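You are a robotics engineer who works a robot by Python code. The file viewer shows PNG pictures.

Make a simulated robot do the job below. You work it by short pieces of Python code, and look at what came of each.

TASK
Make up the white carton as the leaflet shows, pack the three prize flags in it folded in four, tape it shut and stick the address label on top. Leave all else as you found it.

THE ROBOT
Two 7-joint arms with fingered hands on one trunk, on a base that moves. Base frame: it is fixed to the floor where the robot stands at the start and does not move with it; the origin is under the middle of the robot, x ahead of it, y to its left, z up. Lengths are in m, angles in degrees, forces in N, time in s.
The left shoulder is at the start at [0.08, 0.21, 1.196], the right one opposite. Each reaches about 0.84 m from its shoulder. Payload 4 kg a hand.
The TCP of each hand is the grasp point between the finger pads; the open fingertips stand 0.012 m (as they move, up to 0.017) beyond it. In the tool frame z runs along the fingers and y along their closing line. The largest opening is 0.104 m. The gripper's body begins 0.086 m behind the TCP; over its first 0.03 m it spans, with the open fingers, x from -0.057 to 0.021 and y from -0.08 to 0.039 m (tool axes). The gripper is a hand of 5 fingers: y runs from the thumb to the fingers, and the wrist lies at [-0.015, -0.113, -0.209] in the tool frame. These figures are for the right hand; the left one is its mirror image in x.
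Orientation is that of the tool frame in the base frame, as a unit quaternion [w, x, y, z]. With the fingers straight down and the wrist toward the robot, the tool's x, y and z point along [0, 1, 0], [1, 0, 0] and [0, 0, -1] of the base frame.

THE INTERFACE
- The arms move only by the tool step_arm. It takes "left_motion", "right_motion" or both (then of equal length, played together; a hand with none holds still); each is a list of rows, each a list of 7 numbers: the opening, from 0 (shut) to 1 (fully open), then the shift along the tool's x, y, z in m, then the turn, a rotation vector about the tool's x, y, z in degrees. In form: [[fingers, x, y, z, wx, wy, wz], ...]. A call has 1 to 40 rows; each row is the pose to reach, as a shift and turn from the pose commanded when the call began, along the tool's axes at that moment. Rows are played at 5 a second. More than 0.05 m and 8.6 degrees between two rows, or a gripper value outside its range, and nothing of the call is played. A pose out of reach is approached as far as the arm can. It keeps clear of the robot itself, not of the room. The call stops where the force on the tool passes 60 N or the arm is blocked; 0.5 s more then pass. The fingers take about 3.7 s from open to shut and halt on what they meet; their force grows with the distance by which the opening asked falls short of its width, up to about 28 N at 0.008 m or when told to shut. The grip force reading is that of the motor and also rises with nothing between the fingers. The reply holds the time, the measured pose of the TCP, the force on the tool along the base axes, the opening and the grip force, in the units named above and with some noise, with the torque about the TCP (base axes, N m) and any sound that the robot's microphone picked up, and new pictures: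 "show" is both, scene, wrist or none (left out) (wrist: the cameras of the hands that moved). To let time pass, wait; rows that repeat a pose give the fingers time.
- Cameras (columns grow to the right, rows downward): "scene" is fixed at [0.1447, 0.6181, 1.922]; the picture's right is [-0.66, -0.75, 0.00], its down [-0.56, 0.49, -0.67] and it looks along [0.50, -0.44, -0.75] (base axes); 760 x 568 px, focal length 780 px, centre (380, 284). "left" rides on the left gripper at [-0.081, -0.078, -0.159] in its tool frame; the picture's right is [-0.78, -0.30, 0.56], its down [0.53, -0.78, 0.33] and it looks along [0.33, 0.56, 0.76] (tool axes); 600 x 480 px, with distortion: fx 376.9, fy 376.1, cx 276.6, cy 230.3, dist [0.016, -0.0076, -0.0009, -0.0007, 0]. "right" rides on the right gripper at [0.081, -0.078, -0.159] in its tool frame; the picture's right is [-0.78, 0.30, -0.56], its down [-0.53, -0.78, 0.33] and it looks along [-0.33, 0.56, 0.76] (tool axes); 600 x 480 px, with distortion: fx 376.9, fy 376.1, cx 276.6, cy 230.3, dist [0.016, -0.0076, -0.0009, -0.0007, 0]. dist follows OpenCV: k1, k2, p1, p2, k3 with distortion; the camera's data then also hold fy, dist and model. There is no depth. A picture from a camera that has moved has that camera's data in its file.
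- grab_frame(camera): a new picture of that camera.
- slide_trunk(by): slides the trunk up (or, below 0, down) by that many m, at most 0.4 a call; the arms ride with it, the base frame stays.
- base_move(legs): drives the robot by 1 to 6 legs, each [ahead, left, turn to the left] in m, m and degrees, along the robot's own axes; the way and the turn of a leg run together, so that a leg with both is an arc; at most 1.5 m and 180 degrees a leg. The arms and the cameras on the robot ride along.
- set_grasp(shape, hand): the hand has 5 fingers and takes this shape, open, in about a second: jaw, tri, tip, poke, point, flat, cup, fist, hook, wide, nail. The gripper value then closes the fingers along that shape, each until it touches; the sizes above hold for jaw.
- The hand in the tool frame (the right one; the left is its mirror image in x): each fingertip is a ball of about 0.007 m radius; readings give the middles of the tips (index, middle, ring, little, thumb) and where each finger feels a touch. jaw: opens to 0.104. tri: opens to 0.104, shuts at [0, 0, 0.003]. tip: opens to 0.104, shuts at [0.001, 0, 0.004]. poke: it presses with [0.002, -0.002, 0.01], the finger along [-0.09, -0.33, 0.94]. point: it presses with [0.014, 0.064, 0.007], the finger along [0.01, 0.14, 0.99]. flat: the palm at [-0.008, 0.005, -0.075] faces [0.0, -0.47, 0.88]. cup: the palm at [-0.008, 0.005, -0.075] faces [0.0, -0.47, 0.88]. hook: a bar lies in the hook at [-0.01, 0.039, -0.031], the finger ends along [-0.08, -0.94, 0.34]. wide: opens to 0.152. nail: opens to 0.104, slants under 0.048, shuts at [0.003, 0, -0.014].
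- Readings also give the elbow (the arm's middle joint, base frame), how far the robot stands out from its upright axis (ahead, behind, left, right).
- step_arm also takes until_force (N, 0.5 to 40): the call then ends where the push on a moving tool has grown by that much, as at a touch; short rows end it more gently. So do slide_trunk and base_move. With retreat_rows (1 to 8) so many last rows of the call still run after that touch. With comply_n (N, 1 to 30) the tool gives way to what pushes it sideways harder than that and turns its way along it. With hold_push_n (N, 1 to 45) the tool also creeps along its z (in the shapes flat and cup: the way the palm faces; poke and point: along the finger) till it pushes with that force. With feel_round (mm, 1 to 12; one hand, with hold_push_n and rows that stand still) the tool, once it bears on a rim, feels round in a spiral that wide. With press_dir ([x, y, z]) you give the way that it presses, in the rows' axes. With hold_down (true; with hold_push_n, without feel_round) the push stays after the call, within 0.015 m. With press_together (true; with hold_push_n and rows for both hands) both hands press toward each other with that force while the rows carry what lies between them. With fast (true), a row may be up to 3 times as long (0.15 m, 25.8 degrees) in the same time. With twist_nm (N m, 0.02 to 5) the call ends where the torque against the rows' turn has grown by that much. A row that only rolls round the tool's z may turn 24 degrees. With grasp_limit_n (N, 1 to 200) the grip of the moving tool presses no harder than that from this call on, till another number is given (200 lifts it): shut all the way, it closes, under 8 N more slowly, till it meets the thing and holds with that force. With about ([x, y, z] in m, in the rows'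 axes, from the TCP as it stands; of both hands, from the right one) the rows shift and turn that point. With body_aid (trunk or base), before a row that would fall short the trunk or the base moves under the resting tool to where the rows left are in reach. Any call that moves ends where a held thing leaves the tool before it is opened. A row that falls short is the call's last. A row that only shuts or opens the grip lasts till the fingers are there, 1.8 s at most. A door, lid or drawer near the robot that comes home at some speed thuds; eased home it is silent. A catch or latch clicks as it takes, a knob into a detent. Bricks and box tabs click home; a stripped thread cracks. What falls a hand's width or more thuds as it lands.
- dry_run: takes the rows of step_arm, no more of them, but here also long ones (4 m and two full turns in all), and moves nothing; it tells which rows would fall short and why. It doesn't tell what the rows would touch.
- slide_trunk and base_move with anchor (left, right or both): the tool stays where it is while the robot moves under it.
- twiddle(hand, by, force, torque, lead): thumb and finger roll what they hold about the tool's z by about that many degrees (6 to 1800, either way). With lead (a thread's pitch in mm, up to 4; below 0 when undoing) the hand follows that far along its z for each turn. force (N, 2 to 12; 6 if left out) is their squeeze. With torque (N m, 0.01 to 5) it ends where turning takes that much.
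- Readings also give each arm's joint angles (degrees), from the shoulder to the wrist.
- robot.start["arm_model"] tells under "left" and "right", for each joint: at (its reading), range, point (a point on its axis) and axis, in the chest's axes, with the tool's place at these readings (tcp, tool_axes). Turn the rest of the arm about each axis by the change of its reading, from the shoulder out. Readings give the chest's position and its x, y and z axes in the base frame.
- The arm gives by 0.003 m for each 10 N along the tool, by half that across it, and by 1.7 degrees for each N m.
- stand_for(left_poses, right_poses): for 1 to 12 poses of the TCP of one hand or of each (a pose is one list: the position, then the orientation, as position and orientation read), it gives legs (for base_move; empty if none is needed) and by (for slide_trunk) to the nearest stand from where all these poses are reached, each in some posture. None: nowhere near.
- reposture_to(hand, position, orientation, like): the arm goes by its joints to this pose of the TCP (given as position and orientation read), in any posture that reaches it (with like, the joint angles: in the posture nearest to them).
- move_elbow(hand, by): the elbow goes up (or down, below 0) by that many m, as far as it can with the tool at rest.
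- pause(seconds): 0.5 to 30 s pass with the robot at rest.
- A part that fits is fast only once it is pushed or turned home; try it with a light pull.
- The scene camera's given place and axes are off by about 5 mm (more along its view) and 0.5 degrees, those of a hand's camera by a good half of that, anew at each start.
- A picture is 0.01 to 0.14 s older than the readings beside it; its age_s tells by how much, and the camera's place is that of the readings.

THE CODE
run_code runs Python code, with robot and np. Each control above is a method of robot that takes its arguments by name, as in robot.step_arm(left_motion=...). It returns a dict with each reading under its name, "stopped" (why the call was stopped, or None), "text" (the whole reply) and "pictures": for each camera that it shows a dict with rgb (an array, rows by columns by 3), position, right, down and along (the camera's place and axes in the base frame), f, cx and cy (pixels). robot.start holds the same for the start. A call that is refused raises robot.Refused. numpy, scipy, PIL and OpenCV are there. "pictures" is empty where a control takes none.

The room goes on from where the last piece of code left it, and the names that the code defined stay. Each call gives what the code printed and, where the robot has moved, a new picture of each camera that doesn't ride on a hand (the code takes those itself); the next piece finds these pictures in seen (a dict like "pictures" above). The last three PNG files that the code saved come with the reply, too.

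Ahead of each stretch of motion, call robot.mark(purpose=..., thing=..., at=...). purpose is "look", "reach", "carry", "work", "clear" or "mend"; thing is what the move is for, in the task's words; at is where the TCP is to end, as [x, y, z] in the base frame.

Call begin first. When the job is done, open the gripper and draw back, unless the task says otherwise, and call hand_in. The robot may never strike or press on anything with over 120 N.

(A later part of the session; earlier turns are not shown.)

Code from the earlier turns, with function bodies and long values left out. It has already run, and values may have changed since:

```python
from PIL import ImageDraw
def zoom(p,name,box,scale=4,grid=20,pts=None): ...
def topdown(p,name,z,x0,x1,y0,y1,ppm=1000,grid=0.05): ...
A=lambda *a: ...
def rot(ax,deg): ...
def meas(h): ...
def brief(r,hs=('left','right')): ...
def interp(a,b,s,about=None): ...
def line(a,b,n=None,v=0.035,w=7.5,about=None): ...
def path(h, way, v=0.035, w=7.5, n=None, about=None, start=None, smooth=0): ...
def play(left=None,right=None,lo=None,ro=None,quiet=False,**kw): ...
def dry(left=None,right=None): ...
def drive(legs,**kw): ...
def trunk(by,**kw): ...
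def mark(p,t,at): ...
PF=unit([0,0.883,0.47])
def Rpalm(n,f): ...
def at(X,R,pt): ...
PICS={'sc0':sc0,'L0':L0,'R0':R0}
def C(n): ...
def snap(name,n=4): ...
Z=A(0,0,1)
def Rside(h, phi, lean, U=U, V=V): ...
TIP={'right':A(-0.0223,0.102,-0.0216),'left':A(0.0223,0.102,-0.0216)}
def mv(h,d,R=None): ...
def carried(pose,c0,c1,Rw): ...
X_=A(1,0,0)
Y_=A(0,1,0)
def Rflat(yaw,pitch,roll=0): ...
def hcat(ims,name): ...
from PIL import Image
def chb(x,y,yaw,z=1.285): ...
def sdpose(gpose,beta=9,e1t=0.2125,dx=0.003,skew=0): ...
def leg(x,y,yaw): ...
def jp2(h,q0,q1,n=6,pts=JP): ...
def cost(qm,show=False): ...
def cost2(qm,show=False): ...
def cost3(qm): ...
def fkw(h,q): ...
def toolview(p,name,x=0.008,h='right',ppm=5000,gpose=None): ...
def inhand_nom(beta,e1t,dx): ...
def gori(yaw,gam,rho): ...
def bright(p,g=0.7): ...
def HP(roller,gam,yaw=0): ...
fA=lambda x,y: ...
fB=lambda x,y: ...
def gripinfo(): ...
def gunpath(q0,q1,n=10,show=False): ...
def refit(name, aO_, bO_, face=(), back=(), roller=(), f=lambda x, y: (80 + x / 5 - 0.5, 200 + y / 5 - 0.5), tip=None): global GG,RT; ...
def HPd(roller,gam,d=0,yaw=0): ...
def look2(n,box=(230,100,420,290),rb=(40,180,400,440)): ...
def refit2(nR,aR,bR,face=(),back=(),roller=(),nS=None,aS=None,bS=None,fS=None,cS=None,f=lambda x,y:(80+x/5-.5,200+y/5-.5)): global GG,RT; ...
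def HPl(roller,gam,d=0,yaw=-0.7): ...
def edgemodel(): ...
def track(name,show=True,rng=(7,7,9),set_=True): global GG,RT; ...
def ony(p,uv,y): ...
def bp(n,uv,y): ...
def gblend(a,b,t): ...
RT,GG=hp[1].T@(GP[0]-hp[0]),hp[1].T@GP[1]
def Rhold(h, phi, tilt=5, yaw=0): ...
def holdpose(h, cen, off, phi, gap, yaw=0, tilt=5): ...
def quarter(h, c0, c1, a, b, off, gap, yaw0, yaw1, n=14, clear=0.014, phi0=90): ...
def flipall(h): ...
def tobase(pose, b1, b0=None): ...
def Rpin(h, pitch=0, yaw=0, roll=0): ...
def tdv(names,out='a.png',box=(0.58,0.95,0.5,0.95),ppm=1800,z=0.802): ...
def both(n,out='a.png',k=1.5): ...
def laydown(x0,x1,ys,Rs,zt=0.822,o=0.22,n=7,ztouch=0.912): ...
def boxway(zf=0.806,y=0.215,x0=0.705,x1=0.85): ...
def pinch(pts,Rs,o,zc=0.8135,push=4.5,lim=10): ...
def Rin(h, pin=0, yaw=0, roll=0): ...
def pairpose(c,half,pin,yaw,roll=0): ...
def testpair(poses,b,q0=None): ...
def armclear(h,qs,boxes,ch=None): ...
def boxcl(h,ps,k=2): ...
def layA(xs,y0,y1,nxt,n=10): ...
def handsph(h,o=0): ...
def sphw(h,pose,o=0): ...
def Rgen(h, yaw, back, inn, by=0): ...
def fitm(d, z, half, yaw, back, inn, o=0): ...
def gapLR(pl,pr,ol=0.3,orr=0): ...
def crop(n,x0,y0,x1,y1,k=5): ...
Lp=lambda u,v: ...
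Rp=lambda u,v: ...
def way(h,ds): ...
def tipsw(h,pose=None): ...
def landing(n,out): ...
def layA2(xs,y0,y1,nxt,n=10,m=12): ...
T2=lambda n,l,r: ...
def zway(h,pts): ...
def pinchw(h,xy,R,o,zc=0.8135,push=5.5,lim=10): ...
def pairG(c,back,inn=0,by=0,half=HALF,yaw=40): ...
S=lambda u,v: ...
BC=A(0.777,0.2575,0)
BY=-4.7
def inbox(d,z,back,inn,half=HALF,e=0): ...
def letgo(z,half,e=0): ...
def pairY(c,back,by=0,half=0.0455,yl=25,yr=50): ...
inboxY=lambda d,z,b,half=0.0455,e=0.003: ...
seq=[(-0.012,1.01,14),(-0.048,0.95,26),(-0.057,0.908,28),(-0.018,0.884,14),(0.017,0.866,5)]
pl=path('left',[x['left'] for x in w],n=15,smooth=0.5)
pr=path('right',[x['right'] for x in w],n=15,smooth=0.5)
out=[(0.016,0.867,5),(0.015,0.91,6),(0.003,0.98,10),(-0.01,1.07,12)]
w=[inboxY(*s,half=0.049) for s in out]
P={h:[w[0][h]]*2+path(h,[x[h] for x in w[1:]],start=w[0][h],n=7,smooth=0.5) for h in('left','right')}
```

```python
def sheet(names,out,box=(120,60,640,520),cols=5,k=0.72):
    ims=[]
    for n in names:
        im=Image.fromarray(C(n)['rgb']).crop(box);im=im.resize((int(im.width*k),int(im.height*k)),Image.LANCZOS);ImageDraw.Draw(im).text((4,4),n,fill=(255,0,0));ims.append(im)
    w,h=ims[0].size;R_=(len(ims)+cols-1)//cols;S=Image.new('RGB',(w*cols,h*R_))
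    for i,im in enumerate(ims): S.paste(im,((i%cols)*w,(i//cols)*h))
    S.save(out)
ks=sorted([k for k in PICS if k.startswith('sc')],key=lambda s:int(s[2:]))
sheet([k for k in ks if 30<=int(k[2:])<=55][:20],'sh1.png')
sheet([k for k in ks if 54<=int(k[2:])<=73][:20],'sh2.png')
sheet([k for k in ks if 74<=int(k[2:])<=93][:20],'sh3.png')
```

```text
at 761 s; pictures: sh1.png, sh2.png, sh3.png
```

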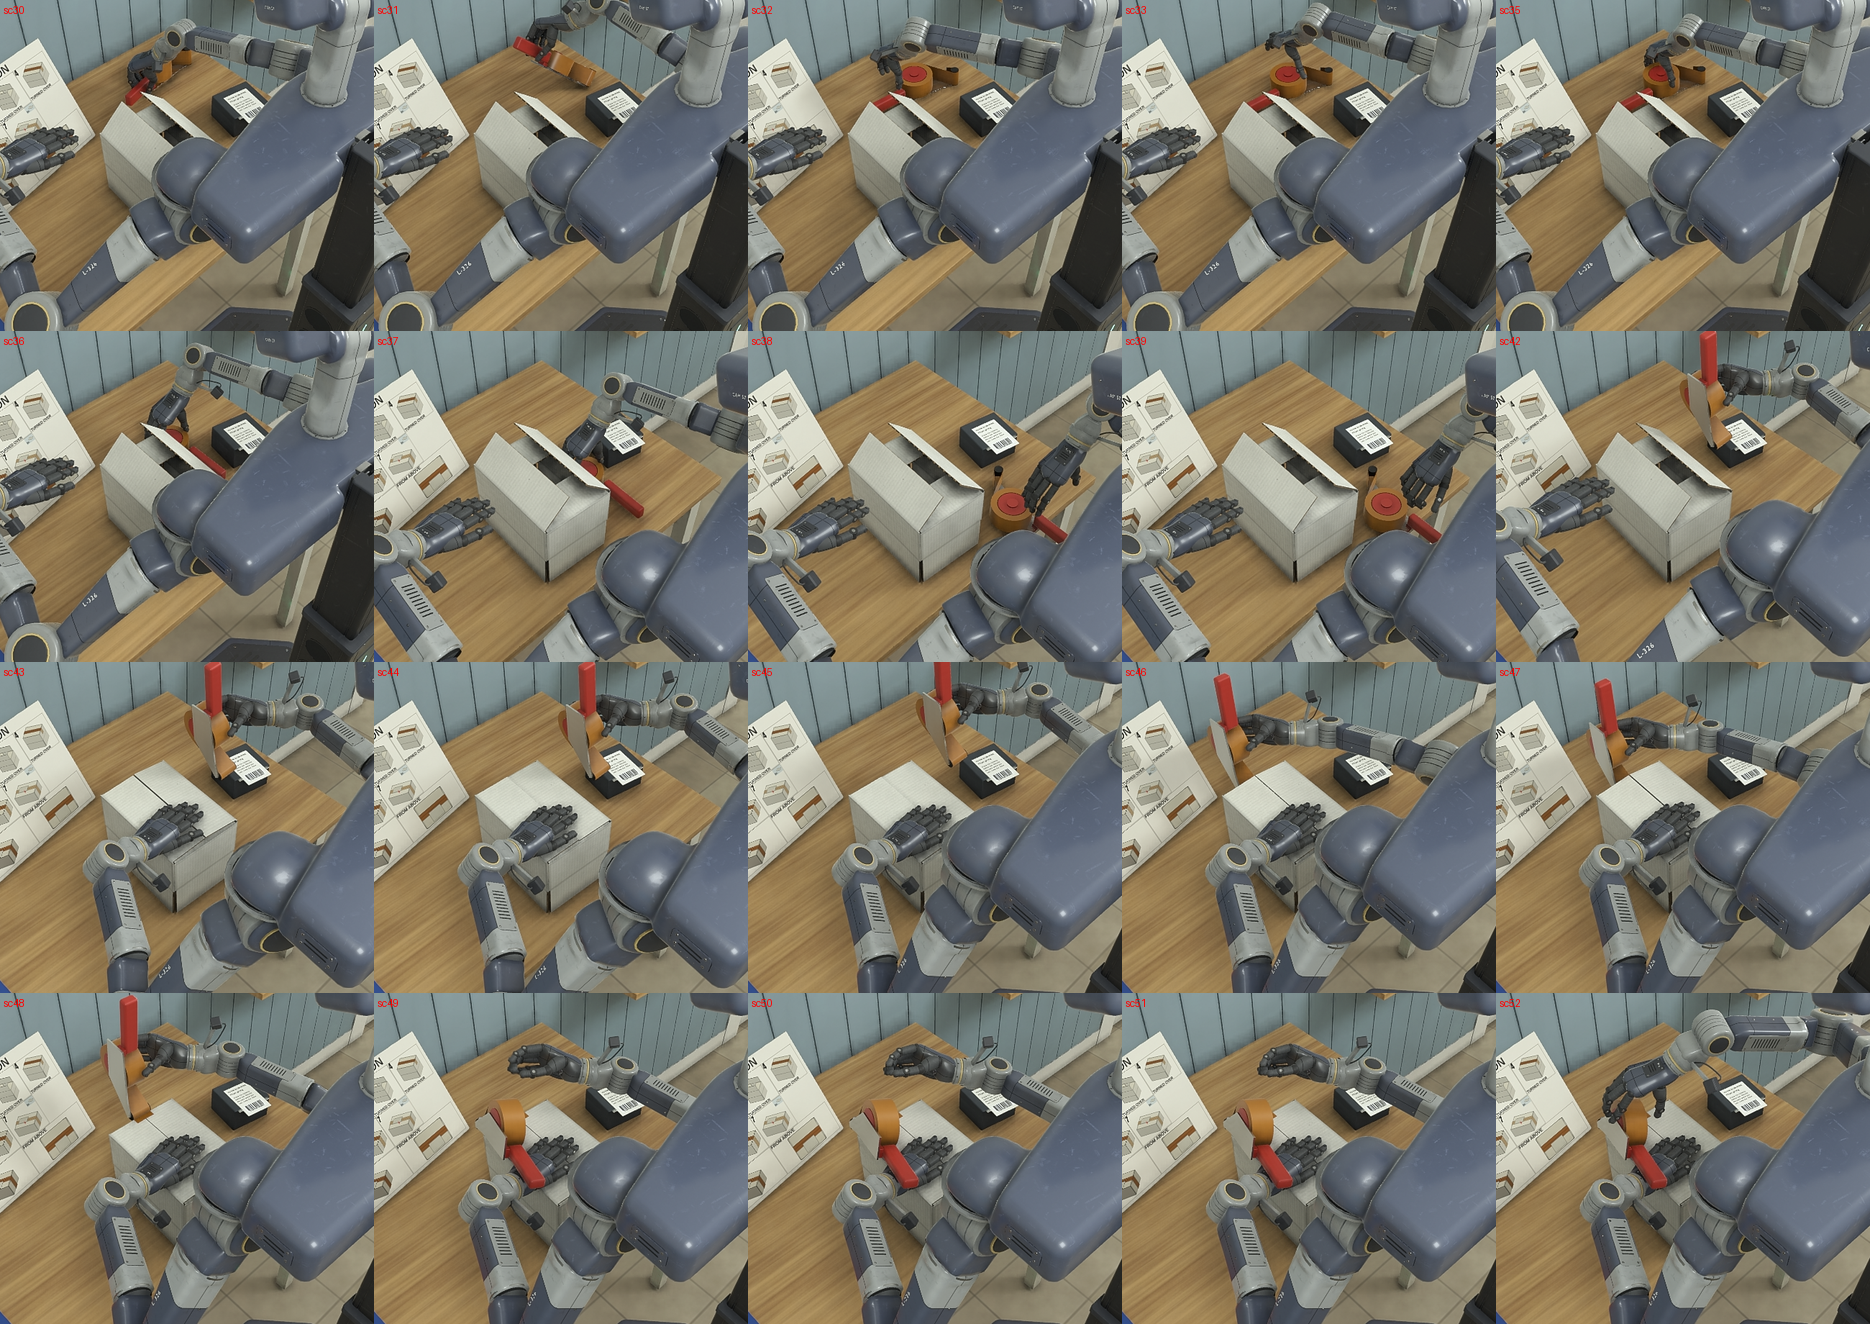

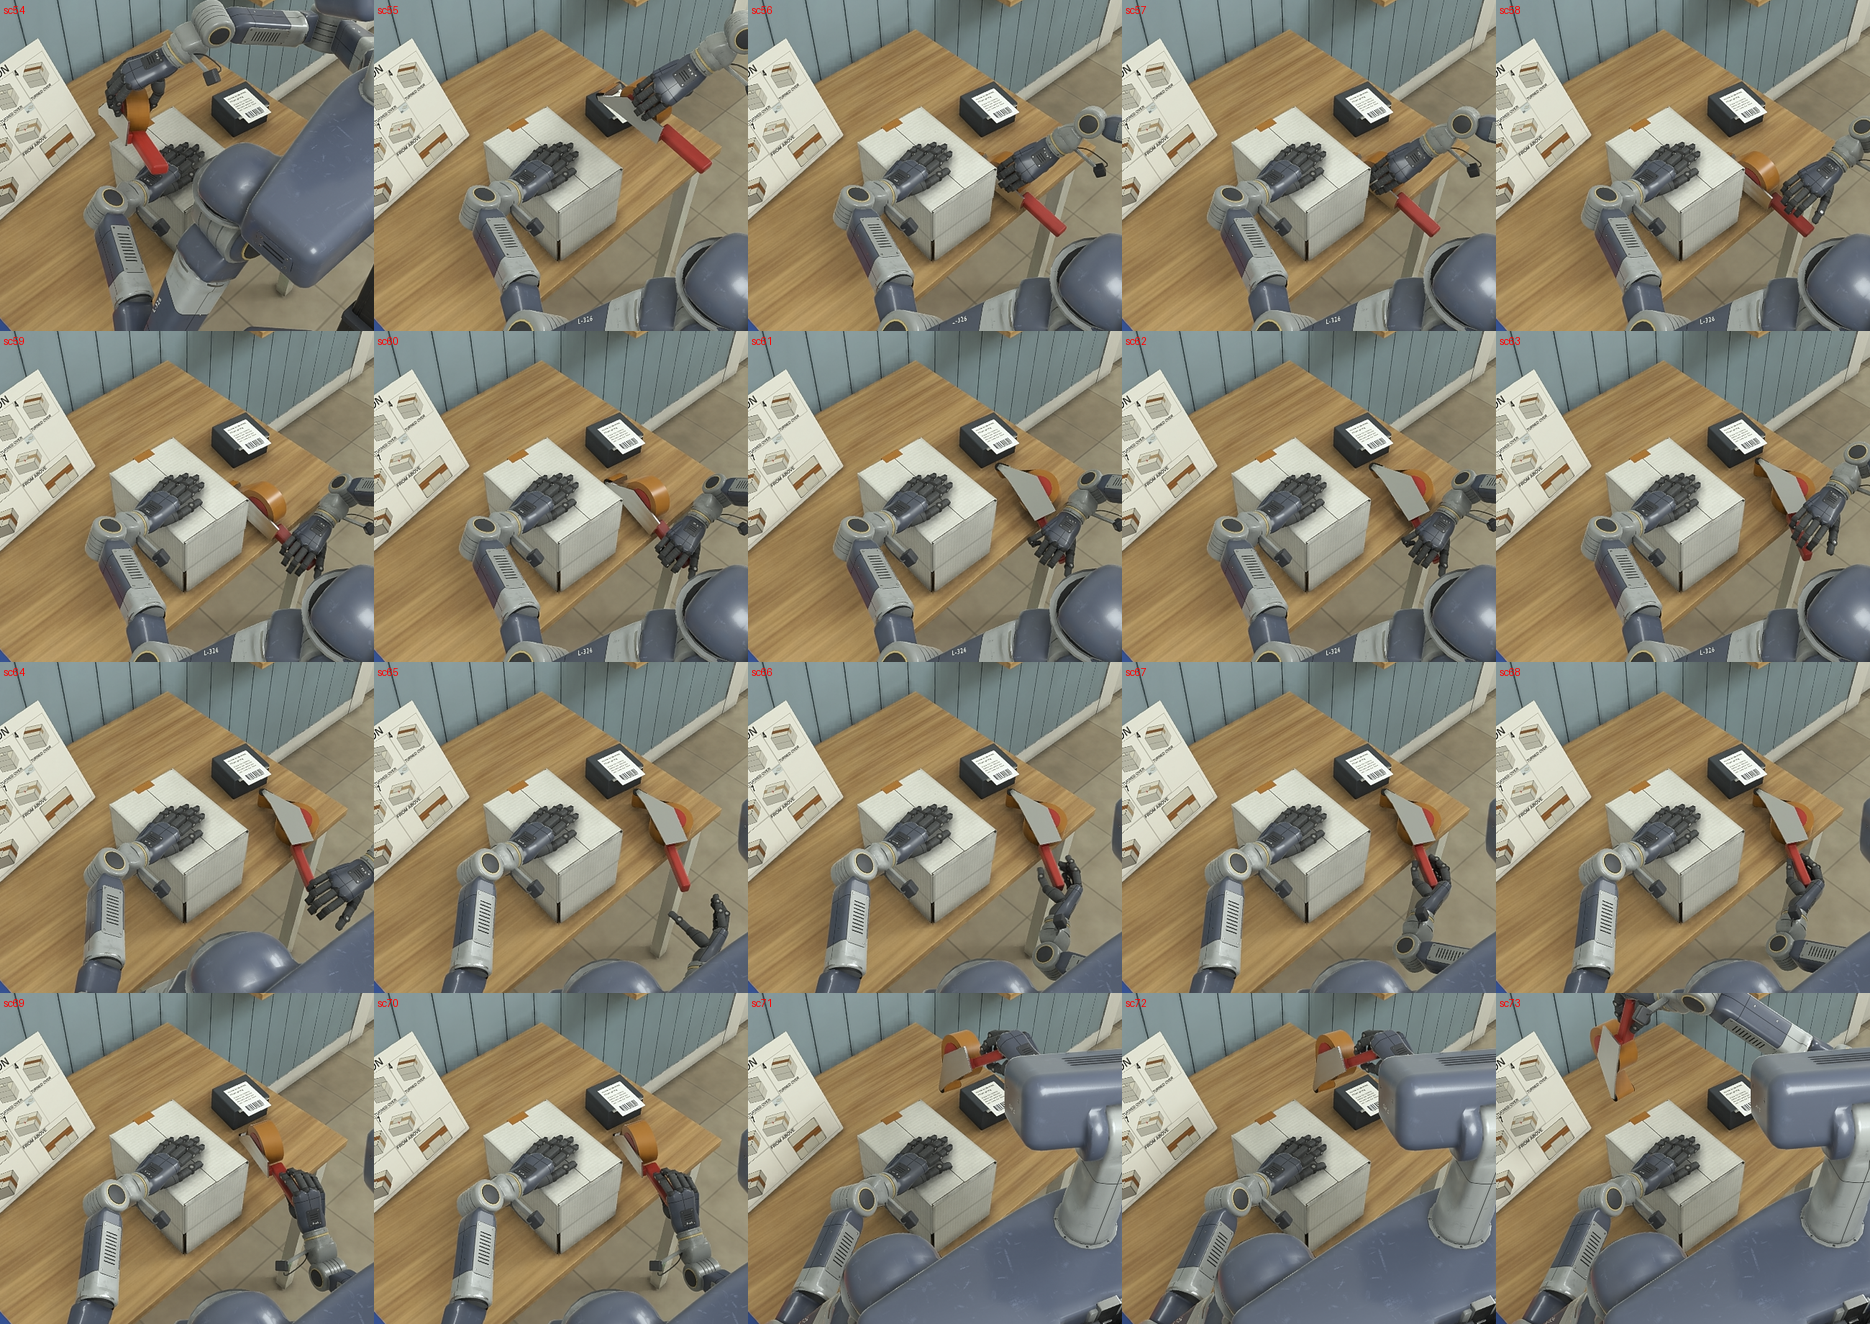

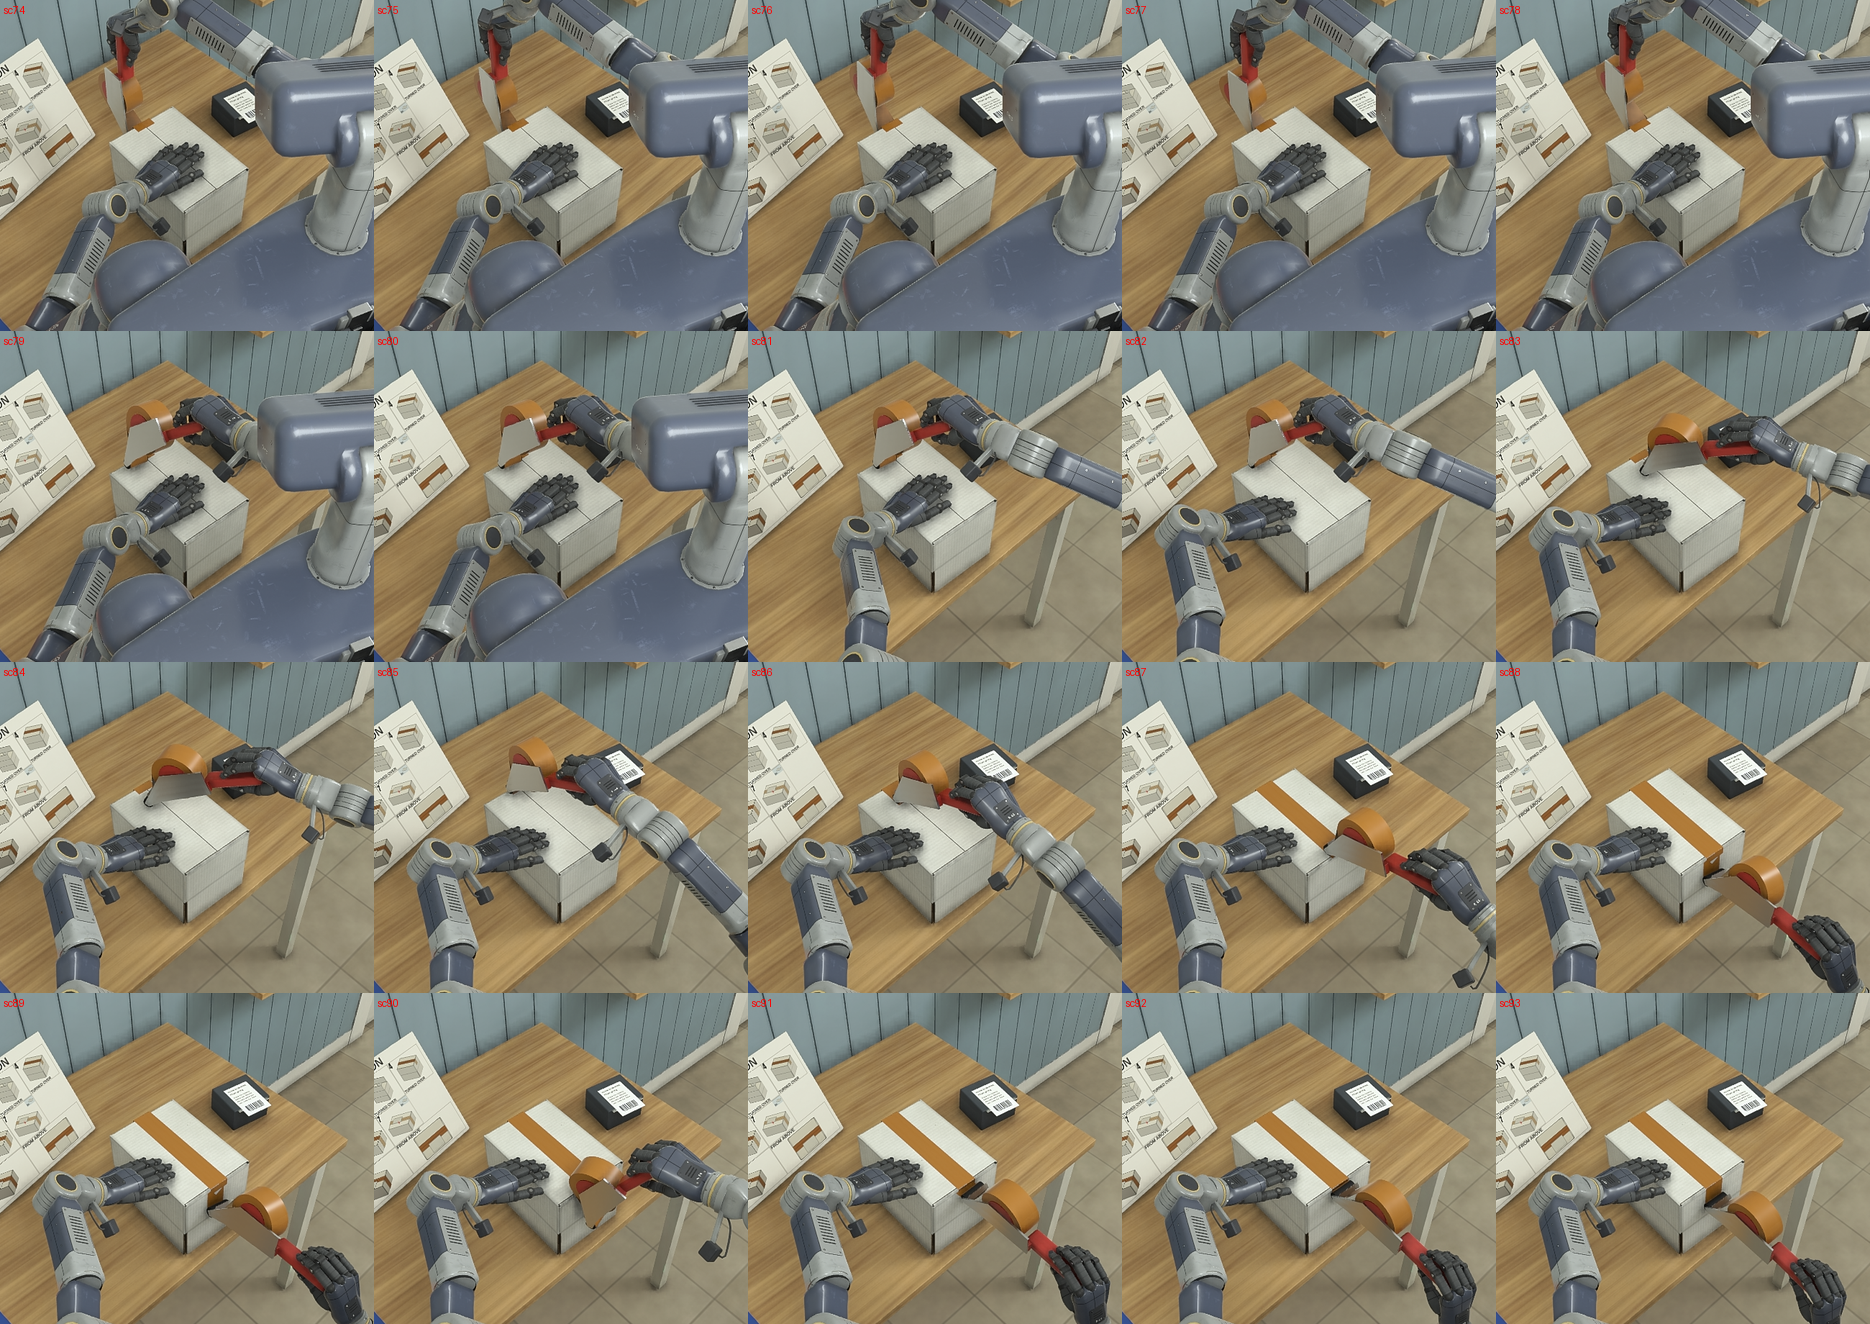

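```python
sheet([k for k in ks if 94<=int(k[2:])<=117][:20],'sh4.png')
sheet([k for k in ks if 8<=int(k[2:])<=25][:15],'sh0.png')
def handfrompic(n):
    p=C(n);s=1 if n[0]=='R' else -1
    Rc=np.stack([p['right'],p['down'],p['along']],1)
    M=np.stack([A(-0.78,0.30*s,-0.56*s),A(-0.53*s,-0.78,0.33),A(-0.33*s,0.56,0.76)],1)
    # exact camera-in-tool from the present frame
    h='right' if s>0 else 'left';q=C(n[0]+'205');P0,R0=meas(h)
    M=R0.T@np.stack([q['right'],q['down'],q['along']],1);t=R0.T@(A(q['position'])-P0)
    R=Rc@M.T;return A(p['position'])-R@t,R
print('RT',RT,'\nGG',GG)
for n in sorted([k for k in PICS if k[0]=='R' and k[1:].isdigit() and 69<=int(k[1:])<=110],key=lambda s:int(s[1:])):
    P,R=handfrompic(n);g=(P+R@RT,R@GG);z=R[:,2]
    print(n,'TCP',P.round(3),'roller~',g[0].round(3),'gam %.0f'%np.degrees(np.arcsin(g[1][2,0])),'handpitch %.0f'%np.degrees(np.arcsin(-z[2])))
for n in sorted([k for k in PICS if k[0]=='L' and k[1:].isdigit() and 42<=int(k[1:])<=100],key=lambda s:int(s[1:])):
    P,R=handfrompic(n);f=R@PF;print(n,'TIP',(P+R@TIP['left']).round(3),'yaw %.0f pitch %.0f'%(np.degrees(np.arctan2(f[1],f[0])),np.degrees(np.arcsin(-f[2]))))
```

```text
RT [ 0.041  -0.0849  0.2069] 
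GG [[-0.1899 -0.0408  0.981 ]
 [ 0.2393  0.9671  0.0865]
 [-0.9522  0.2511 -0.1739]]
R69 TCP [ 0.623 -0.115  0.875] roller~ [ 0.818 -0.15   0.763] gam 21 handpitch 8
R70 TCP [ 0.623 -0.115  0.875] roller~ [ 0.818 -0.15   0.763] gam 21 handpitch 8
R71 TCP [ 0.788 -0.098  1.154] roller~ [ 0.89  -0.061  0.954] gam 54 handpitch 42
R72 TCP [ 0.788 -0.098  1.154] roller~ [ 0.89  -0.061  0.954] gam 54 handpitch 42
R73 TCP [0.922 0.081 1.254] roller~ [0.918 0.124 1.031] gam 76 handpitch 68
R74 TCP [0.959 0.082 1.161] roller~ [0.886 0.124 0.95 ] gam 74 handpitch 86
R75 TCP [0.959 0.083 1.161] roller~ [0.863 0.125 0.959] gam 69 handpitch 87
R76 TCP [0.933 0.083 1.185] roller~ [0.855 0.125 0.976] gam 73 handpitch 86
R77 TCP [0.941 0.085 1.165] roller~ [0.842 0.127 0.965] gam 68 handpitch 86
R78 TCP [0.926 0.085 1.198] roller~ [0.845 0.127 0.989] gam 73 handpitch 87
R79 TCP [0.76  0.085 1.18 ] roller~ [0.83  0.142 0.971] gam 59 handpitch 48
R80 TCP [0.76  0.085 1.18 ] roller~ [0.83  0.142 0.971] gam 59 handpitch 48
R81 TCP [0.76  0.085 1.18 ] roller~ [0.83  0.143 0.971] gam 59 handpitch 49
R82 TCP [0.762 0.086 1.18 ] roller~ [0.834 0.143 0.972] gam 59 handpitch 48
R83 TCP [0.696 0.017 1.135] roller~ [0.802 0.099 0.951] gam 46 handpitch 32
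R84 TCP [0.696 0.017 1.135] roller~ [0.802 0.099 0.951] gam 46 handpitch 32
R85 TCP [0.732 0.086 1.144] roller~ [0.846 0.113 0.949] gam 51 handpitch 37
R86 TCP [0.679 0.084 1.131] roller~ [0.808 0.11  0.946] gam 46 handpitch 32
R87 TCP [0.472 0.086 1.112] roller~ [0.62  0.113 0.941] gam 41 handpitch 26
R88 TCP [0.418 0.085 0.982] roller~ [0.632 0.111 0.909] gam 11 handpitch -4
R89 TCP [0.418 0.085 0.982] roller~ [0.632 0.111 0.909] gam 11 handpitch -4
R90 TCP [0.532 0.091 1.138] roller~ [0.614 0.102 0.926] gam 61 handpitch 45
R91 TCP [0.408 0.089 1.014] roller~ [0.632 0.082 0.976] gam 2 handpitch -13
R92 TCP [0.415 0.089 0.994] roller~ [0.641 0.087 0.976] gam -4 handpitch -17
R93 TCP [0.416 0.088 0.958] roller~ [0.642 0.086 0.935] gam -2 handpitch -16
R94 TCP [0.514 0.087 1.127] roller~ [0.637 0.085 0.936] gam 49 handpitch 35
R95 TCP [0.514 0.087 1.127] roller~ [0.637 0.085 0.936] gam 49 handpitch 35
R96 TCP [0.545 0.087 1.142] roller~ [0.633 0.084 0.932] gam 59 handpitch 44
R97 TCP [0.494 0.086 1.081] roller~ [0.636 0.084 0.903] gam 43 handpitch 29
R98 TCP [0.534 0.085 1.131] roller~ [0.639 0.084 0.929] gam 54 handpitch 39
R99 TCP [0.506 0.085 1.158] roller~ [0.647 0.085 0.98 ] gam 44 handpitch 29
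R100 TCP [0.512 0.084 1.162] roller~ [0.651 0.084 0.982] gam 44 handpitch 30
R101 TCP [0.526 0.087 1.157] roller~ [0.644 0.081 0.963] gam 51 handpitch 35
R102 TCP [0.475 0.072 1.158] roller~ [0.619 0.067 0.982] gam 43 handpitch 27
R103 TCP [ 0.587 -0.147  0.836] roller~ [ 0.814 -0.146  0.839] gam -9 handpitch -23
R104 TCP [ 0.591 -0.148  0.808] roller~ [ 0.818 -0.15   0.816] gam -10 handpitch -25
R105 TCP [ 0.476 -0.15   0.794] roller~ [ 0.704 -0.151  0.8  ] gam -9 handpitch -25
R107 TCP [0.849 0.123 1.004] roller~ [0.891 0.347 0.992] gam 11 handpitch 25
R108 TCP [0.8   0.184 0.925] roller~ [0.841 0.408 0.915] gam 11 handpitch 25
R110 TCP [0.691 0.564 1.042] roller~ [0.643 0.605 0.823] gam 78 handpitch 80
L42 TIP [0.798 0.258 1.125] yaw -76 pitch 11
L48 TIP [0.782 0.045 1.001] yaw -78 pitch 1
L50 TIP [0.782 0.045 1.001] yaw -78 pitch 0
L51 TIP [0.782 0.045 1.001] yaw -78 pitch 0
L72 TIP [0.784 0.044 1.001] yaw -78 pitch 1
L80 TIP [0.783 0.045 0.999] yaw -78 pitch 1
L84 TIP [0.766 0.138 1.   ] yaw -88 pitch 14
L89 TIP [0.766 0.139 0.999] yaw -88 pitch 14
L90 TIP [0.766 0.139 1.   ] yaw -88 pitch 14
L91 TIP [0.766 0.139 1.   ] yaw -88 pitch 14
L92 TIP [0.766 0.139 1.   ] yaw -87 pitch 14
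L93 TIP [0.767 0.139 1.   ] yaw -87 pitch 14
L94 TIP [0.767 0.139 1.   ] yaw -87 pitch 14
L95 TIP [0.767 0.139 1.   ] yaw -87 pitch 14
L96 TIP [0.767 0.14  1.   ] yaw -87 pitch 14
L97 TIP [0.768 0.14  1.   ] yaw -87 pitch 14
L98 TIP [0.767 0.139 1.   ] yaw -87 pitch 14
L99 TIP [0.768 0.14  0.999] yaw -87 pitch 14
L100 TIP [0.767 0.139 1.   ] yaw -87 pitch 14
at 761 s; pictures: sh4.png, sh0.png
```

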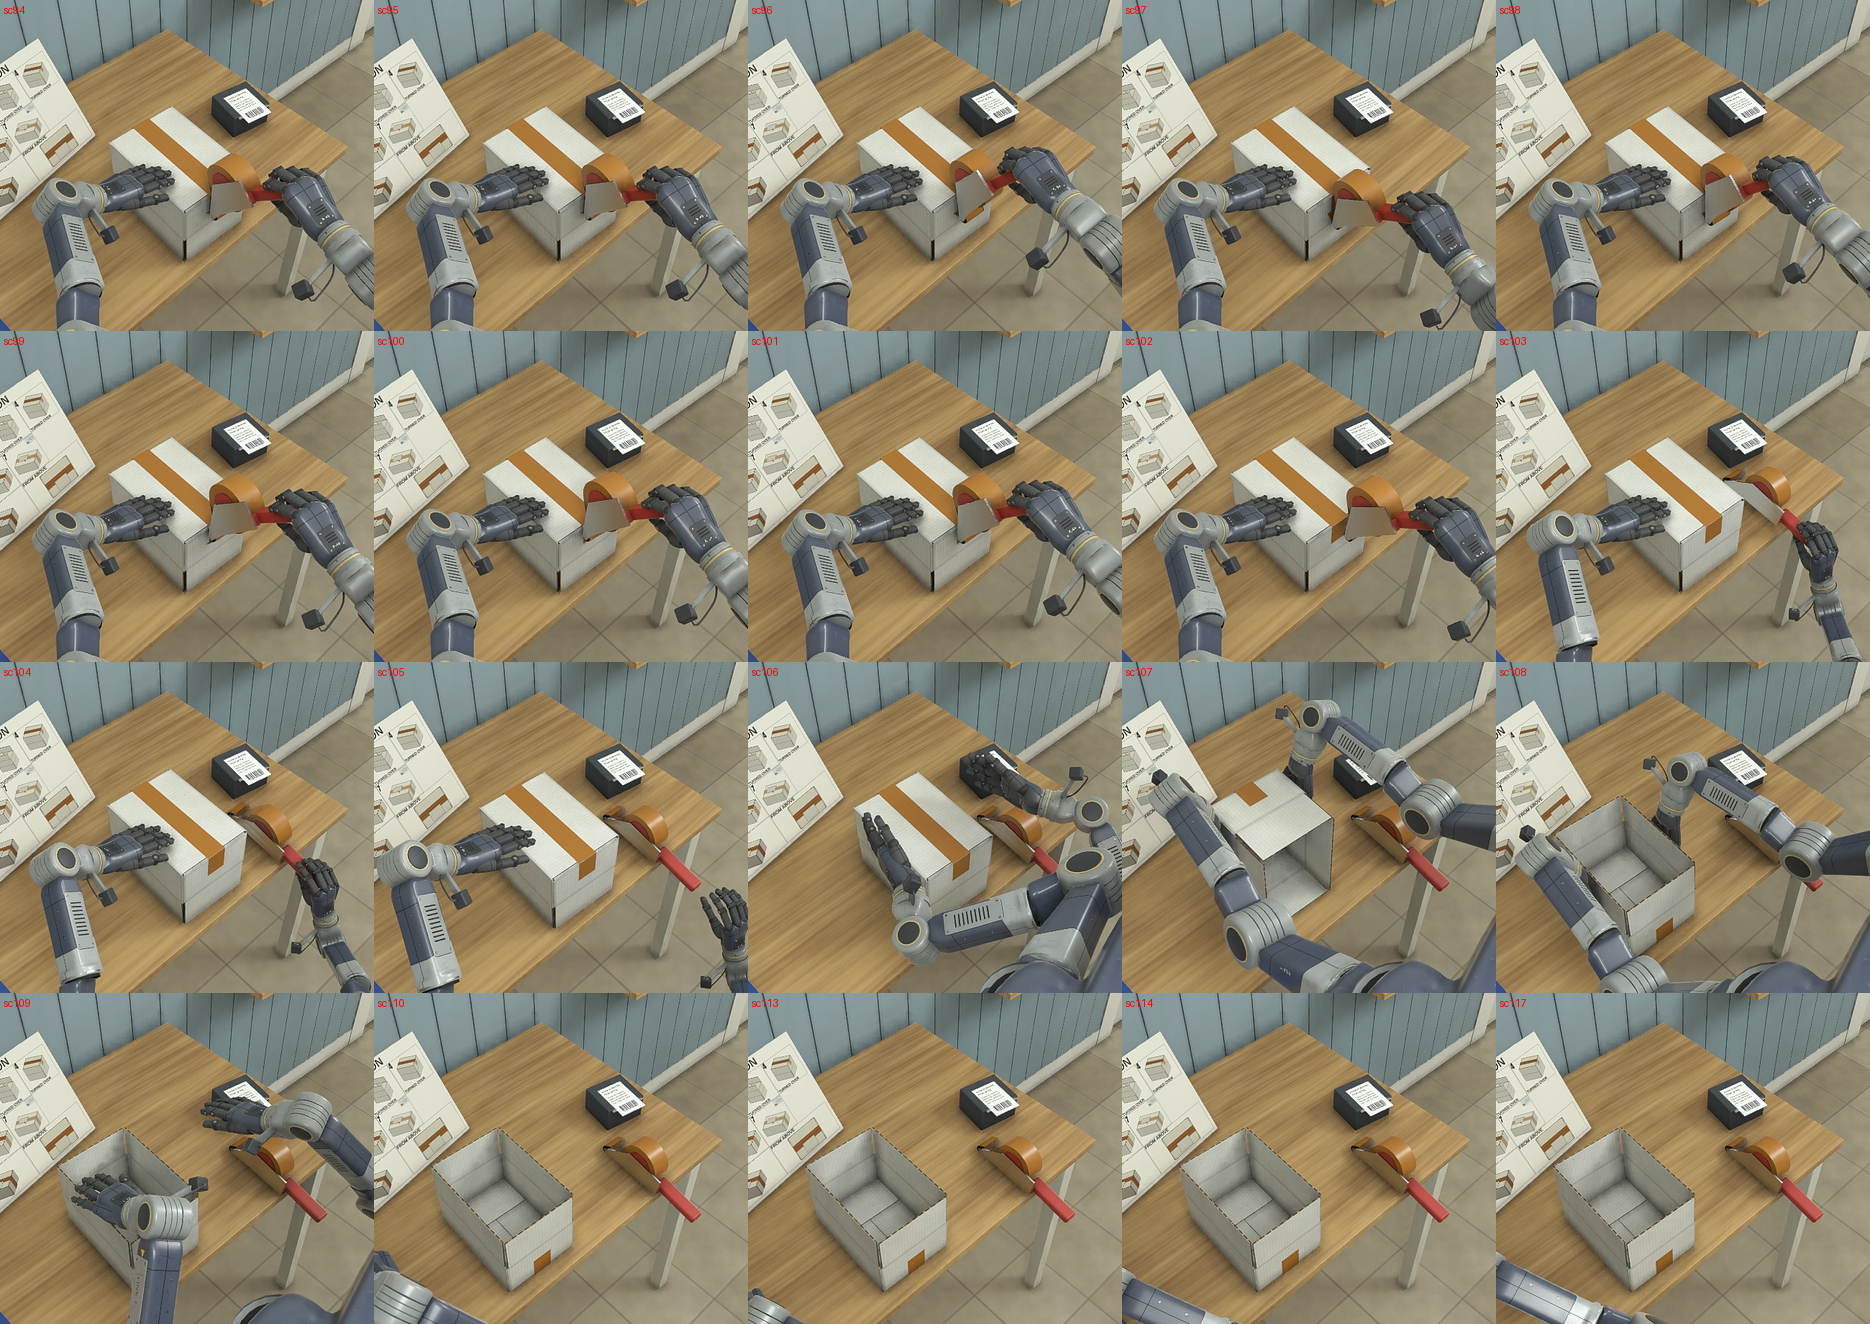

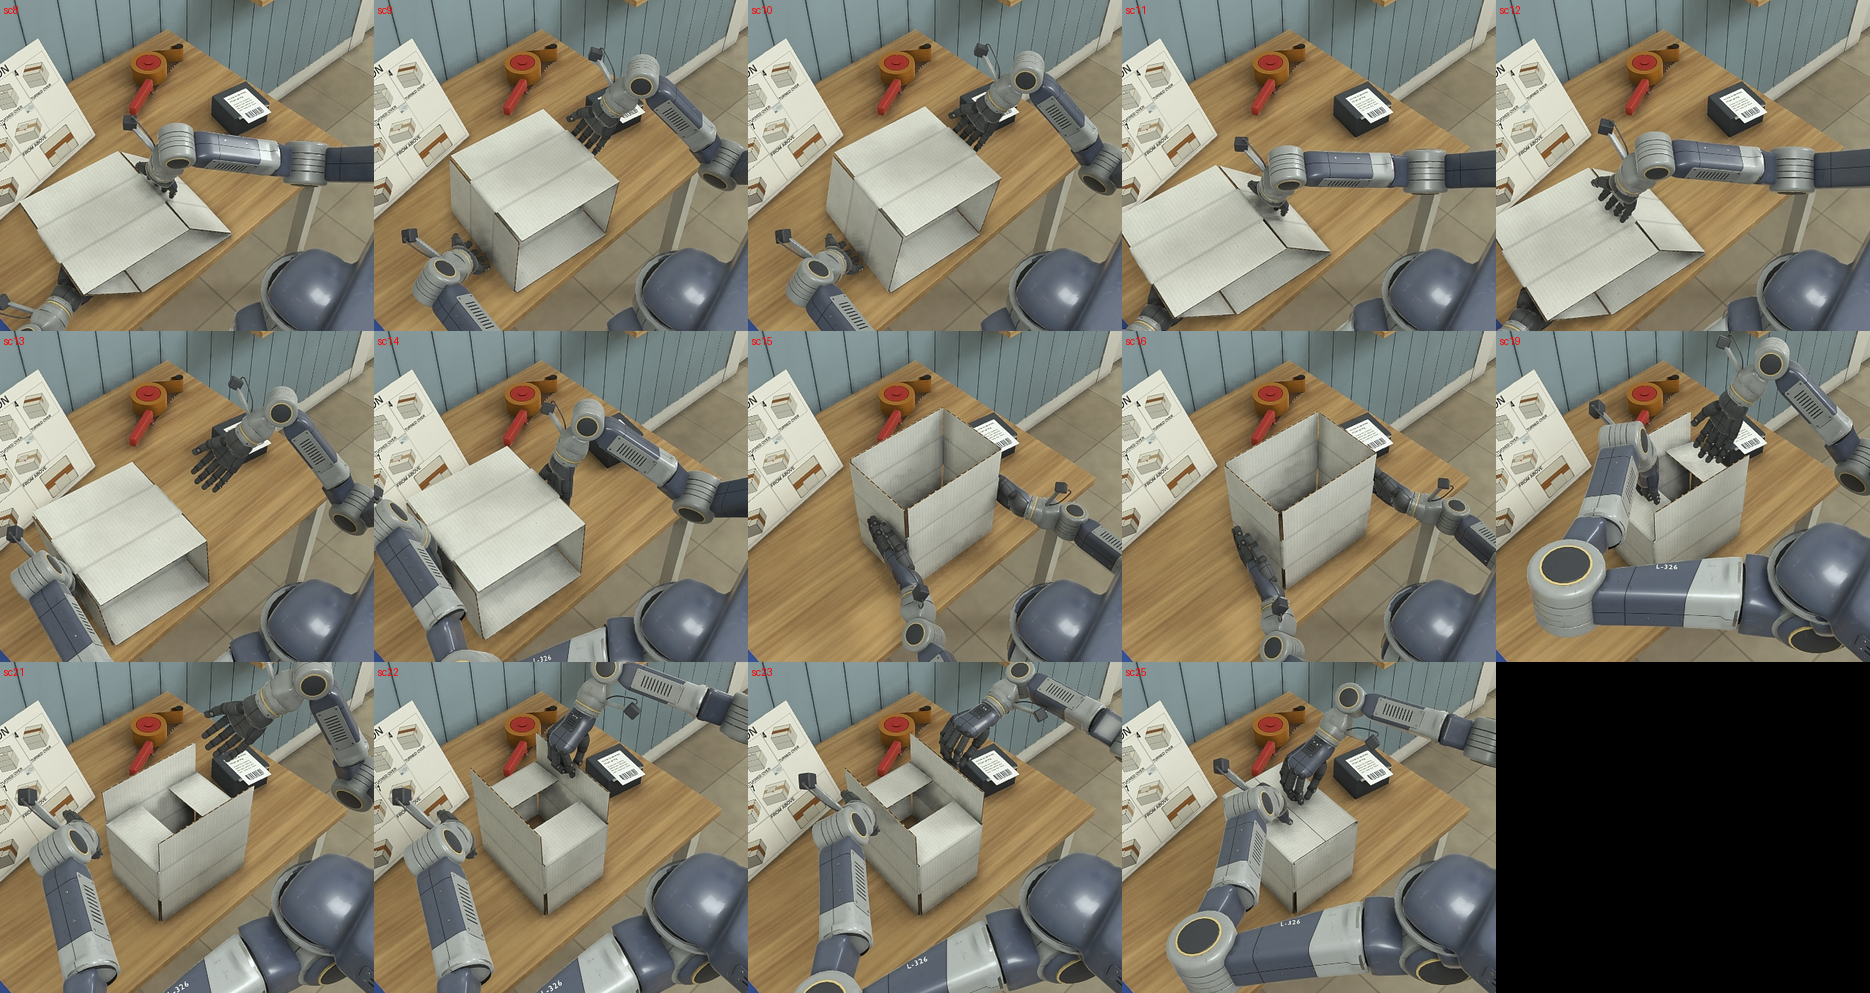

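```python
RB=rot(Z,BY);HZ=0.903
def bw(d,e,z): return BC+RB@A(d,e,z)
def flapframe(name,a):
    # hinge point, direction along the flap, outer normal, hinge axis, half length
    H,inw,ax,hl={'L':(A(0,0.1295,HZ),-Y_,X_,0.087),'R':(A(0,-0.1295,HZ),Y_,X_,0.087),'N':(A(-0.09,0,HZ+0.002),X_,Y_,0.13),'F':(A(0.09,0,HZ+0.002),-X_,Y_,0.13)}[name]
    a=np.radians(a);return bw(*H),RB@(inw*np.sin(a)+Z*np.cos(a)),RB@(-inw*np.cos(a)+Z*np.sin(a)),RB@ax,hl
def flapdist(h,pose,o,name,a,full=False):
    W,rr=sphw(h,pose,o);H,dv,n,ax,hl=flapframe(name,a);L=np.stack([(W-H)@dv,(W-H)@ax,(W-H)@n],1)
    D=np.linalg.norm(np.maximum(np.abs(L-A(0.045,0,0))-A(0.045,hl,0.002),0),axis=1)-rr;i=D.argmin()
    return (round(D[i],4),int(i),L[i].round(3)) if full else round(D[i],3)
def onflap(name,a,r,t,R,pt,off=0.0095):
    H,dv,n,ax,hl=flapframe(name,a);return at(H+dv*r+n*off+ax*t,R,pt)
THUMB=lambda o:(0,-0.008-0.052*o,0.003)
RLh=Rin('left',0,BY)
Lf=lambda a:onflap('L',a,0.069,0.022,RLh,THUMB(1))
def Rf(a):
    R=Rin('right',np.interp(a,[0,100],[-30,-12]),BY);return onflap('R',a,0.052,-0.05,R,(0.006,0.006,0.004))
aR=[-6,8,24,42,60,76,88,94,94,94];aL=[-6,-2,8,20,34,48,62,75,86,92]
for l,r_ in zip(aL,aR):
    pl_,pr_=Lf(l),Rf(r_)
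    print(l,r_,'gap',gapLR(pl_,pr_,1,0),'| L-L',flapdist('left',pl_,1,'L',l),'L-R',flapdist('left',pl_,1,'R',max(r_,0)),'L-F',flapdist('left',pl_,1,'F',0),'L-N',flapdist('left',pl_,1,'N',0),'| R-R',flapdist('right',pr_,0,'R',r_,1),'R-N',flapdist('right',pr_,0,'N',0))
```

```text
-6 -6 gap 0.156 | L-L 0.002 L-R 0.145 L-F 0.014 L-N 0.09 | R-R (np.float64(-0.0051), 1, array([ 0.073, -0.053,  0.006])) R-N 0.027
-2 8 gap 0.139 | L-L 0.002 L-R 0.128 L-F 0.015 L-N 0.09 | R-R (np.float64(-0.0004), 8, array([ 0.074, -0.034,  0.011])) R-N 0.024
8 24 gap 0.111 | L-L 0.002 L-R 0.092 L-F 0.015 L-N 0.09 | R-R (np.float64(0.0013), 0, array([ 0.05 , -0.05 ,  0.011])) R-N 0.023
20 42 gap 0.08 | L-L 0.002 L-R 0.057 L-F 0.014 L-N 0.09 | R-R (np.float64(0.0009), 7, array([ 0.05 , -0.033,  0.01 ])) R-N 0.023
34 60 gap 0.05 | L-L 0.002 L-R 0.031 L-F 0.013 L-N 0.089 | R-R (np.float64(0.0004), 0, array([ 0.05, -0.05,  0.01])) R-N 0.023
48 76 gap 0.026 | L-L 0.001 L-R 0.023 L-F 0.013 L-N 0.089 | R-R (np.float64(-0.0001), 7, array([ 0.05 , -0.033,  0.009])) R-N 0.022
62 88 gap 0.009 | L-L 0.001 L-R 0.027 L-F 0.011 L-N 0.089 | R-R (np.float64(-0.0024), 28, array([ 0.036, -0.044,  0.007])) R-N 0.02
75 94 gap 0.0 | L-L 0.001 L-R 0.022 L-F 0.01 L-N 0.085 | R-R (np.float64(-0.0037), 28, array([ 0.036, -0.044,  0.006])) R-N 0.019
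86 94 gap 0.001 | L-L 0.0 L-R 0.009 L-F 0.008 L-N 0.073 | R-R (np.float64(-0.0037), 28, array([ 0.036, -0.044,  0.006])) R-N 0.019
92 94 gap 0.001 | L-L -0.0 L-R 0.002 L-F 0.007 L-N 0.066 | R-R (np.float64(-0.0037), 28, array([ 0.036, -0.044,  0.006])) R-N 0.019
at 761 s; pictures: none, as the robot has not moved
```

```python
import inspect
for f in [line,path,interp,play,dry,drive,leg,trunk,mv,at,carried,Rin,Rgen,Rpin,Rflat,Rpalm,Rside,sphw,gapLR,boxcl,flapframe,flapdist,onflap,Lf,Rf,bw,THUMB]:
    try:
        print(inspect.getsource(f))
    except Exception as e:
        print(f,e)
snap('sc206')
brief()
```

```text
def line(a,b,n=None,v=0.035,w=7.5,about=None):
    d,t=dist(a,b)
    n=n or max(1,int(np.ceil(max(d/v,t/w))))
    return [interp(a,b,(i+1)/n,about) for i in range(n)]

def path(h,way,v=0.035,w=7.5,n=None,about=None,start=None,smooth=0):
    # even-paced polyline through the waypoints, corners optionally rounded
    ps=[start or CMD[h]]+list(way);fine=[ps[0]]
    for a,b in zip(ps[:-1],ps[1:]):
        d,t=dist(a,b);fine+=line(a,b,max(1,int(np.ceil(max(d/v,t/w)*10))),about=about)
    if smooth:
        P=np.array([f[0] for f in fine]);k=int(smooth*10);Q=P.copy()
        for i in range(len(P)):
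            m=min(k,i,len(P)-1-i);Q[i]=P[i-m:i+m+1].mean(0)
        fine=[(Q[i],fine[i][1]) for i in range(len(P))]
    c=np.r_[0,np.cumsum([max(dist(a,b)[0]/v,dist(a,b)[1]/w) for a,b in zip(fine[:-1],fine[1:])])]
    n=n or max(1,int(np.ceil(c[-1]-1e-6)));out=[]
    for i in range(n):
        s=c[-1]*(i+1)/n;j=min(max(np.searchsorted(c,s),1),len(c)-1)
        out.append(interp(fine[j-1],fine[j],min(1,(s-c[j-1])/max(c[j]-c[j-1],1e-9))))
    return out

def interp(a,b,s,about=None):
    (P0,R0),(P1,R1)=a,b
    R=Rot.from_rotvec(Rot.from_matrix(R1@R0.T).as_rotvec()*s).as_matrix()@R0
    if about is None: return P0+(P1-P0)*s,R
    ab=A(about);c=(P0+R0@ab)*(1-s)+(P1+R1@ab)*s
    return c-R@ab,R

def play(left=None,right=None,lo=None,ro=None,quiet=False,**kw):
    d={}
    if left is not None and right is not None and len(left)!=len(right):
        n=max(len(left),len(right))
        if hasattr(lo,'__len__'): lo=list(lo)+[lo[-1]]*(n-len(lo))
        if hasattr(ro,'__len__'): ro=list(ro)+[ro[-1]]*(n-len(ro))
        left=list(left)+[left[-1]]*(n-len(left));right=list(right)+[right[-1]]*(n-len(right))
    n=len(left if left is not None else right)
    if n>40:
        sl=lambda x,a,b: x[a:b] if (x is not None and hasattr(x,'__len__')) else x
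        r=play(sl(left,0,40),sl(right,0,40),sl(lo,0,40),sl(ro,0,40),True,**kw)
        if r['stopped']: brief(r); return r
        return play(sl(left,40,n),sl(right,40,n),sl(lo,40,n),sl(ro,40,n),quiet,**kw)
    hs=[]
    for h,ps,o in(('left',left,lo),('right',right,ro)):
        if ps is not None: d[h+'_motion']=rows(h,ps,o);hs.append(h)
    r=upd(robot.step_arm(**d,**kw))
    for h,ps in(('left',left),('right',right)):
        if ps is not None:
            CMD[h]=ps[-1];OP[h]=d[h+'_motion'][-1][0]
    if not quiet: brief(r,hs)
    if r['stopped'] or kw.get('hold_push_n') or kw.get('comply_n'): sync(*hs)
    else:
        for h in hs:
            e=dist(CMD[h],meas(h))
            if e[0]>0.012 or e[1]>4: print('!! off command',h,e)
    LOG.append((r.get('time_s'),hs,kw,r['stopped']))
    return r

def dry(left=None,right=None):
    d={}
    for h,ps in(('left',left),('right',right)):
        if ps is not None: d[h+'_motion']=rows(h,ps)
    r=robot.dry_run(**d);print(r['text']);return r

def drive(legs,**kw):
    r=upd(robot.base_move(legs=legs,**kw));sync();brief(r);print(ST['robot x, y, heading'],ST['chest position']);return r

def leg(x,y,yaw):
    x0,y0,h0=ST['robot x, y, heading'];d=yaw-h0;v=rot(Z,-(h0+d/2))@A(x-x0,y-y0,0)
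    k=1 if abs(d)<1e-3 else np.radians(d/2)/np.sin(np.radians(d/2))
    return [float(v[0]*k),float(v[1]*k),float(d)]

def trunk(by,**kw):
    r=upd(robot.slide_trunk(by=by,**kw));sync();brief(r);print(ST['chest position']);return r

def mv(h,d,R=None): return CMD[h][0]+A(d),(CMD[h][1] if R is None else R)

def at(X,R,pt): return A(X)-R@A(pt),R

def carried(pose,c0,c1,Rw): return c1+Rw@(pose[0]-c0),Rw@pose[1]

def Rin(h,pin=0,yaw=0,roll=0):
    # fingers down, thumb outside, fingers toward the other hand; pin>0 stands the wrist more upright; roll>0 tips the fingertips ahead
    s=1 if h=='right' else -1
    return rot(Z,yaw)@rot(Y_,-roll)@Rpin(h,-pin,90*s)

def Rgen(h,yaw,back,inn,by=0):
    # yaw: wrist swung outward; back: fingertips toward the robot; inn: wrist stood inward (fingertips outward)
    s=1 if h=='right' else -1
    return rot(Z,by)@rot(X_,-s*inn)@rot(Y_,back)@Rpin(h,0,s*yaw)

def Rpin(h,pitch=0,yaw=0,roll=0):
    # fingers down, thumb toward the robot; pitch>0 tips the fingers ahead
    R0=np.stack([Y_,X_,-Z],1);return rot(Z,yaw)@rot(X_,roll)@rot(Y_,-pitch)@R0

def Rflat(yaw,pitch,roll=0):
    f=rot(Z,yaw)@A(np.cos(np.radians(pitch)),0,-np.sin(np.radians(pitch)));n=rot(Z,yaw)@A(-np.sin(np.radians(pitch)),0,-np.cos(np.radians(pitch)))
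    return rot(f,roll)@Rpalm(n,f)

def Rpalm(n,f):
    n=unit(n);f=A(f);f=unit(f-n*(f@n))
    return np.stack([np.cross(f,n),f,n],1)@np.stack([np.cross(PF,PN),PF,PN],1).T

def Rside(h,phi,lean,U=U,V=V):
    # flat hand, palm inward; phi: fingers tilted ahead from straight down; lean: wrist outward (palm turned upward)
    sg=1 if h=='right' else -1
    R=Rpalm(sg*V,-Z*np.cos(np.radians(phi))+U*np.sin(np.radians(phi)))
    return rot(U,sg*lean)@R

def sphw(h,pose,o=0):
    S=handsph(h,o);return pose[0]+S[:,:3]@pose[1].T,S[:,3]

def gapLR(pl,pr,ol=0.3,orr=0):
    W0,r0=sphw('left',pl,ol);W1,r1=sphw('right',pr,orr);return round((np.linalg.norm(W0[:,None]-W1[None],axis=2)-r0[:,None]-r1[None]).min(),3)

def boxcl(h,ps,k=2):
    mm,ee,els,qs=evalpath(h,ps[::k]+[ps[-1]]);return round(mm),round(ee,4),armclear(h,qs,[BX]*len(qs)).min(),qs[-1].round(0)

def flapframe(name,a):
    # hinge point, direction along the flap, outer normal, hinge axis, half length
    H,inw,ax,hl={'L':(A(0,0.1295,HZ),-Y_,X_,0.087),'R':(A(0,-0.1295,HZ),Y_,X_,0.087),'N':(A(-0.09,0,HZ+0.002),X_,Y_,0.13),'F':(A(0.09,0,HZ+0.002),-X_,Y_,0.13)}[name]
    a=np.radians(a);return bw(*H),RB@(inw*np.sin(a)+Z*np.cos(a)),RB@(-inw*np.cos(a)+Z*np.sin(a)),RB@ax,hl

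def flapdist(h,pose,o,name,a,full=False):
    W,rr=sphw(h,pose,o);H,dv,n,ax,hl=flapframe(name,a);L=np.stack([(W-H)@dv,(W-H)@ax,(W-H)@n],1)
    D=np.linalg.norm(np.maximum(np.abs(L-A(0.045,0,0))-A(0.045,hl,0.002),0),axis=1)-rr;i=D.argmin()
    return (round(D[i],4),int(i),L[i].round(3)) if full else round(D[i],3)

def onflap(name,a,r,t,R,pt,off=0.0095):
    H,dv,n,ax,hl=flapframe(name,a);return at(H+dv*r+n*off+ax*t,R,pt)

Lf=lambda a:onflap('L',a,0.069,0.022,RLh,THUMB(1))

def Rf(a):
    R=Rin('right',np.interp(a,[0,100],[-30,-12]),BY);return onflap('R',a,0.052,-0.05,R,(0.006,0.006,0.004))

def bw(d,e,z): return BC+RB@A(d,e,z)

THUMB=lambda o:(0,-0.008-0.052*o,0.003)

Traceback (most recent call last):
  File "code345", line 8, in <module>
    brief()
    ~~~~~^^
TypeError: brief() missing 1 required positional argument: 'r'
at 761 s; pictures: none, as the robot has not moved
```

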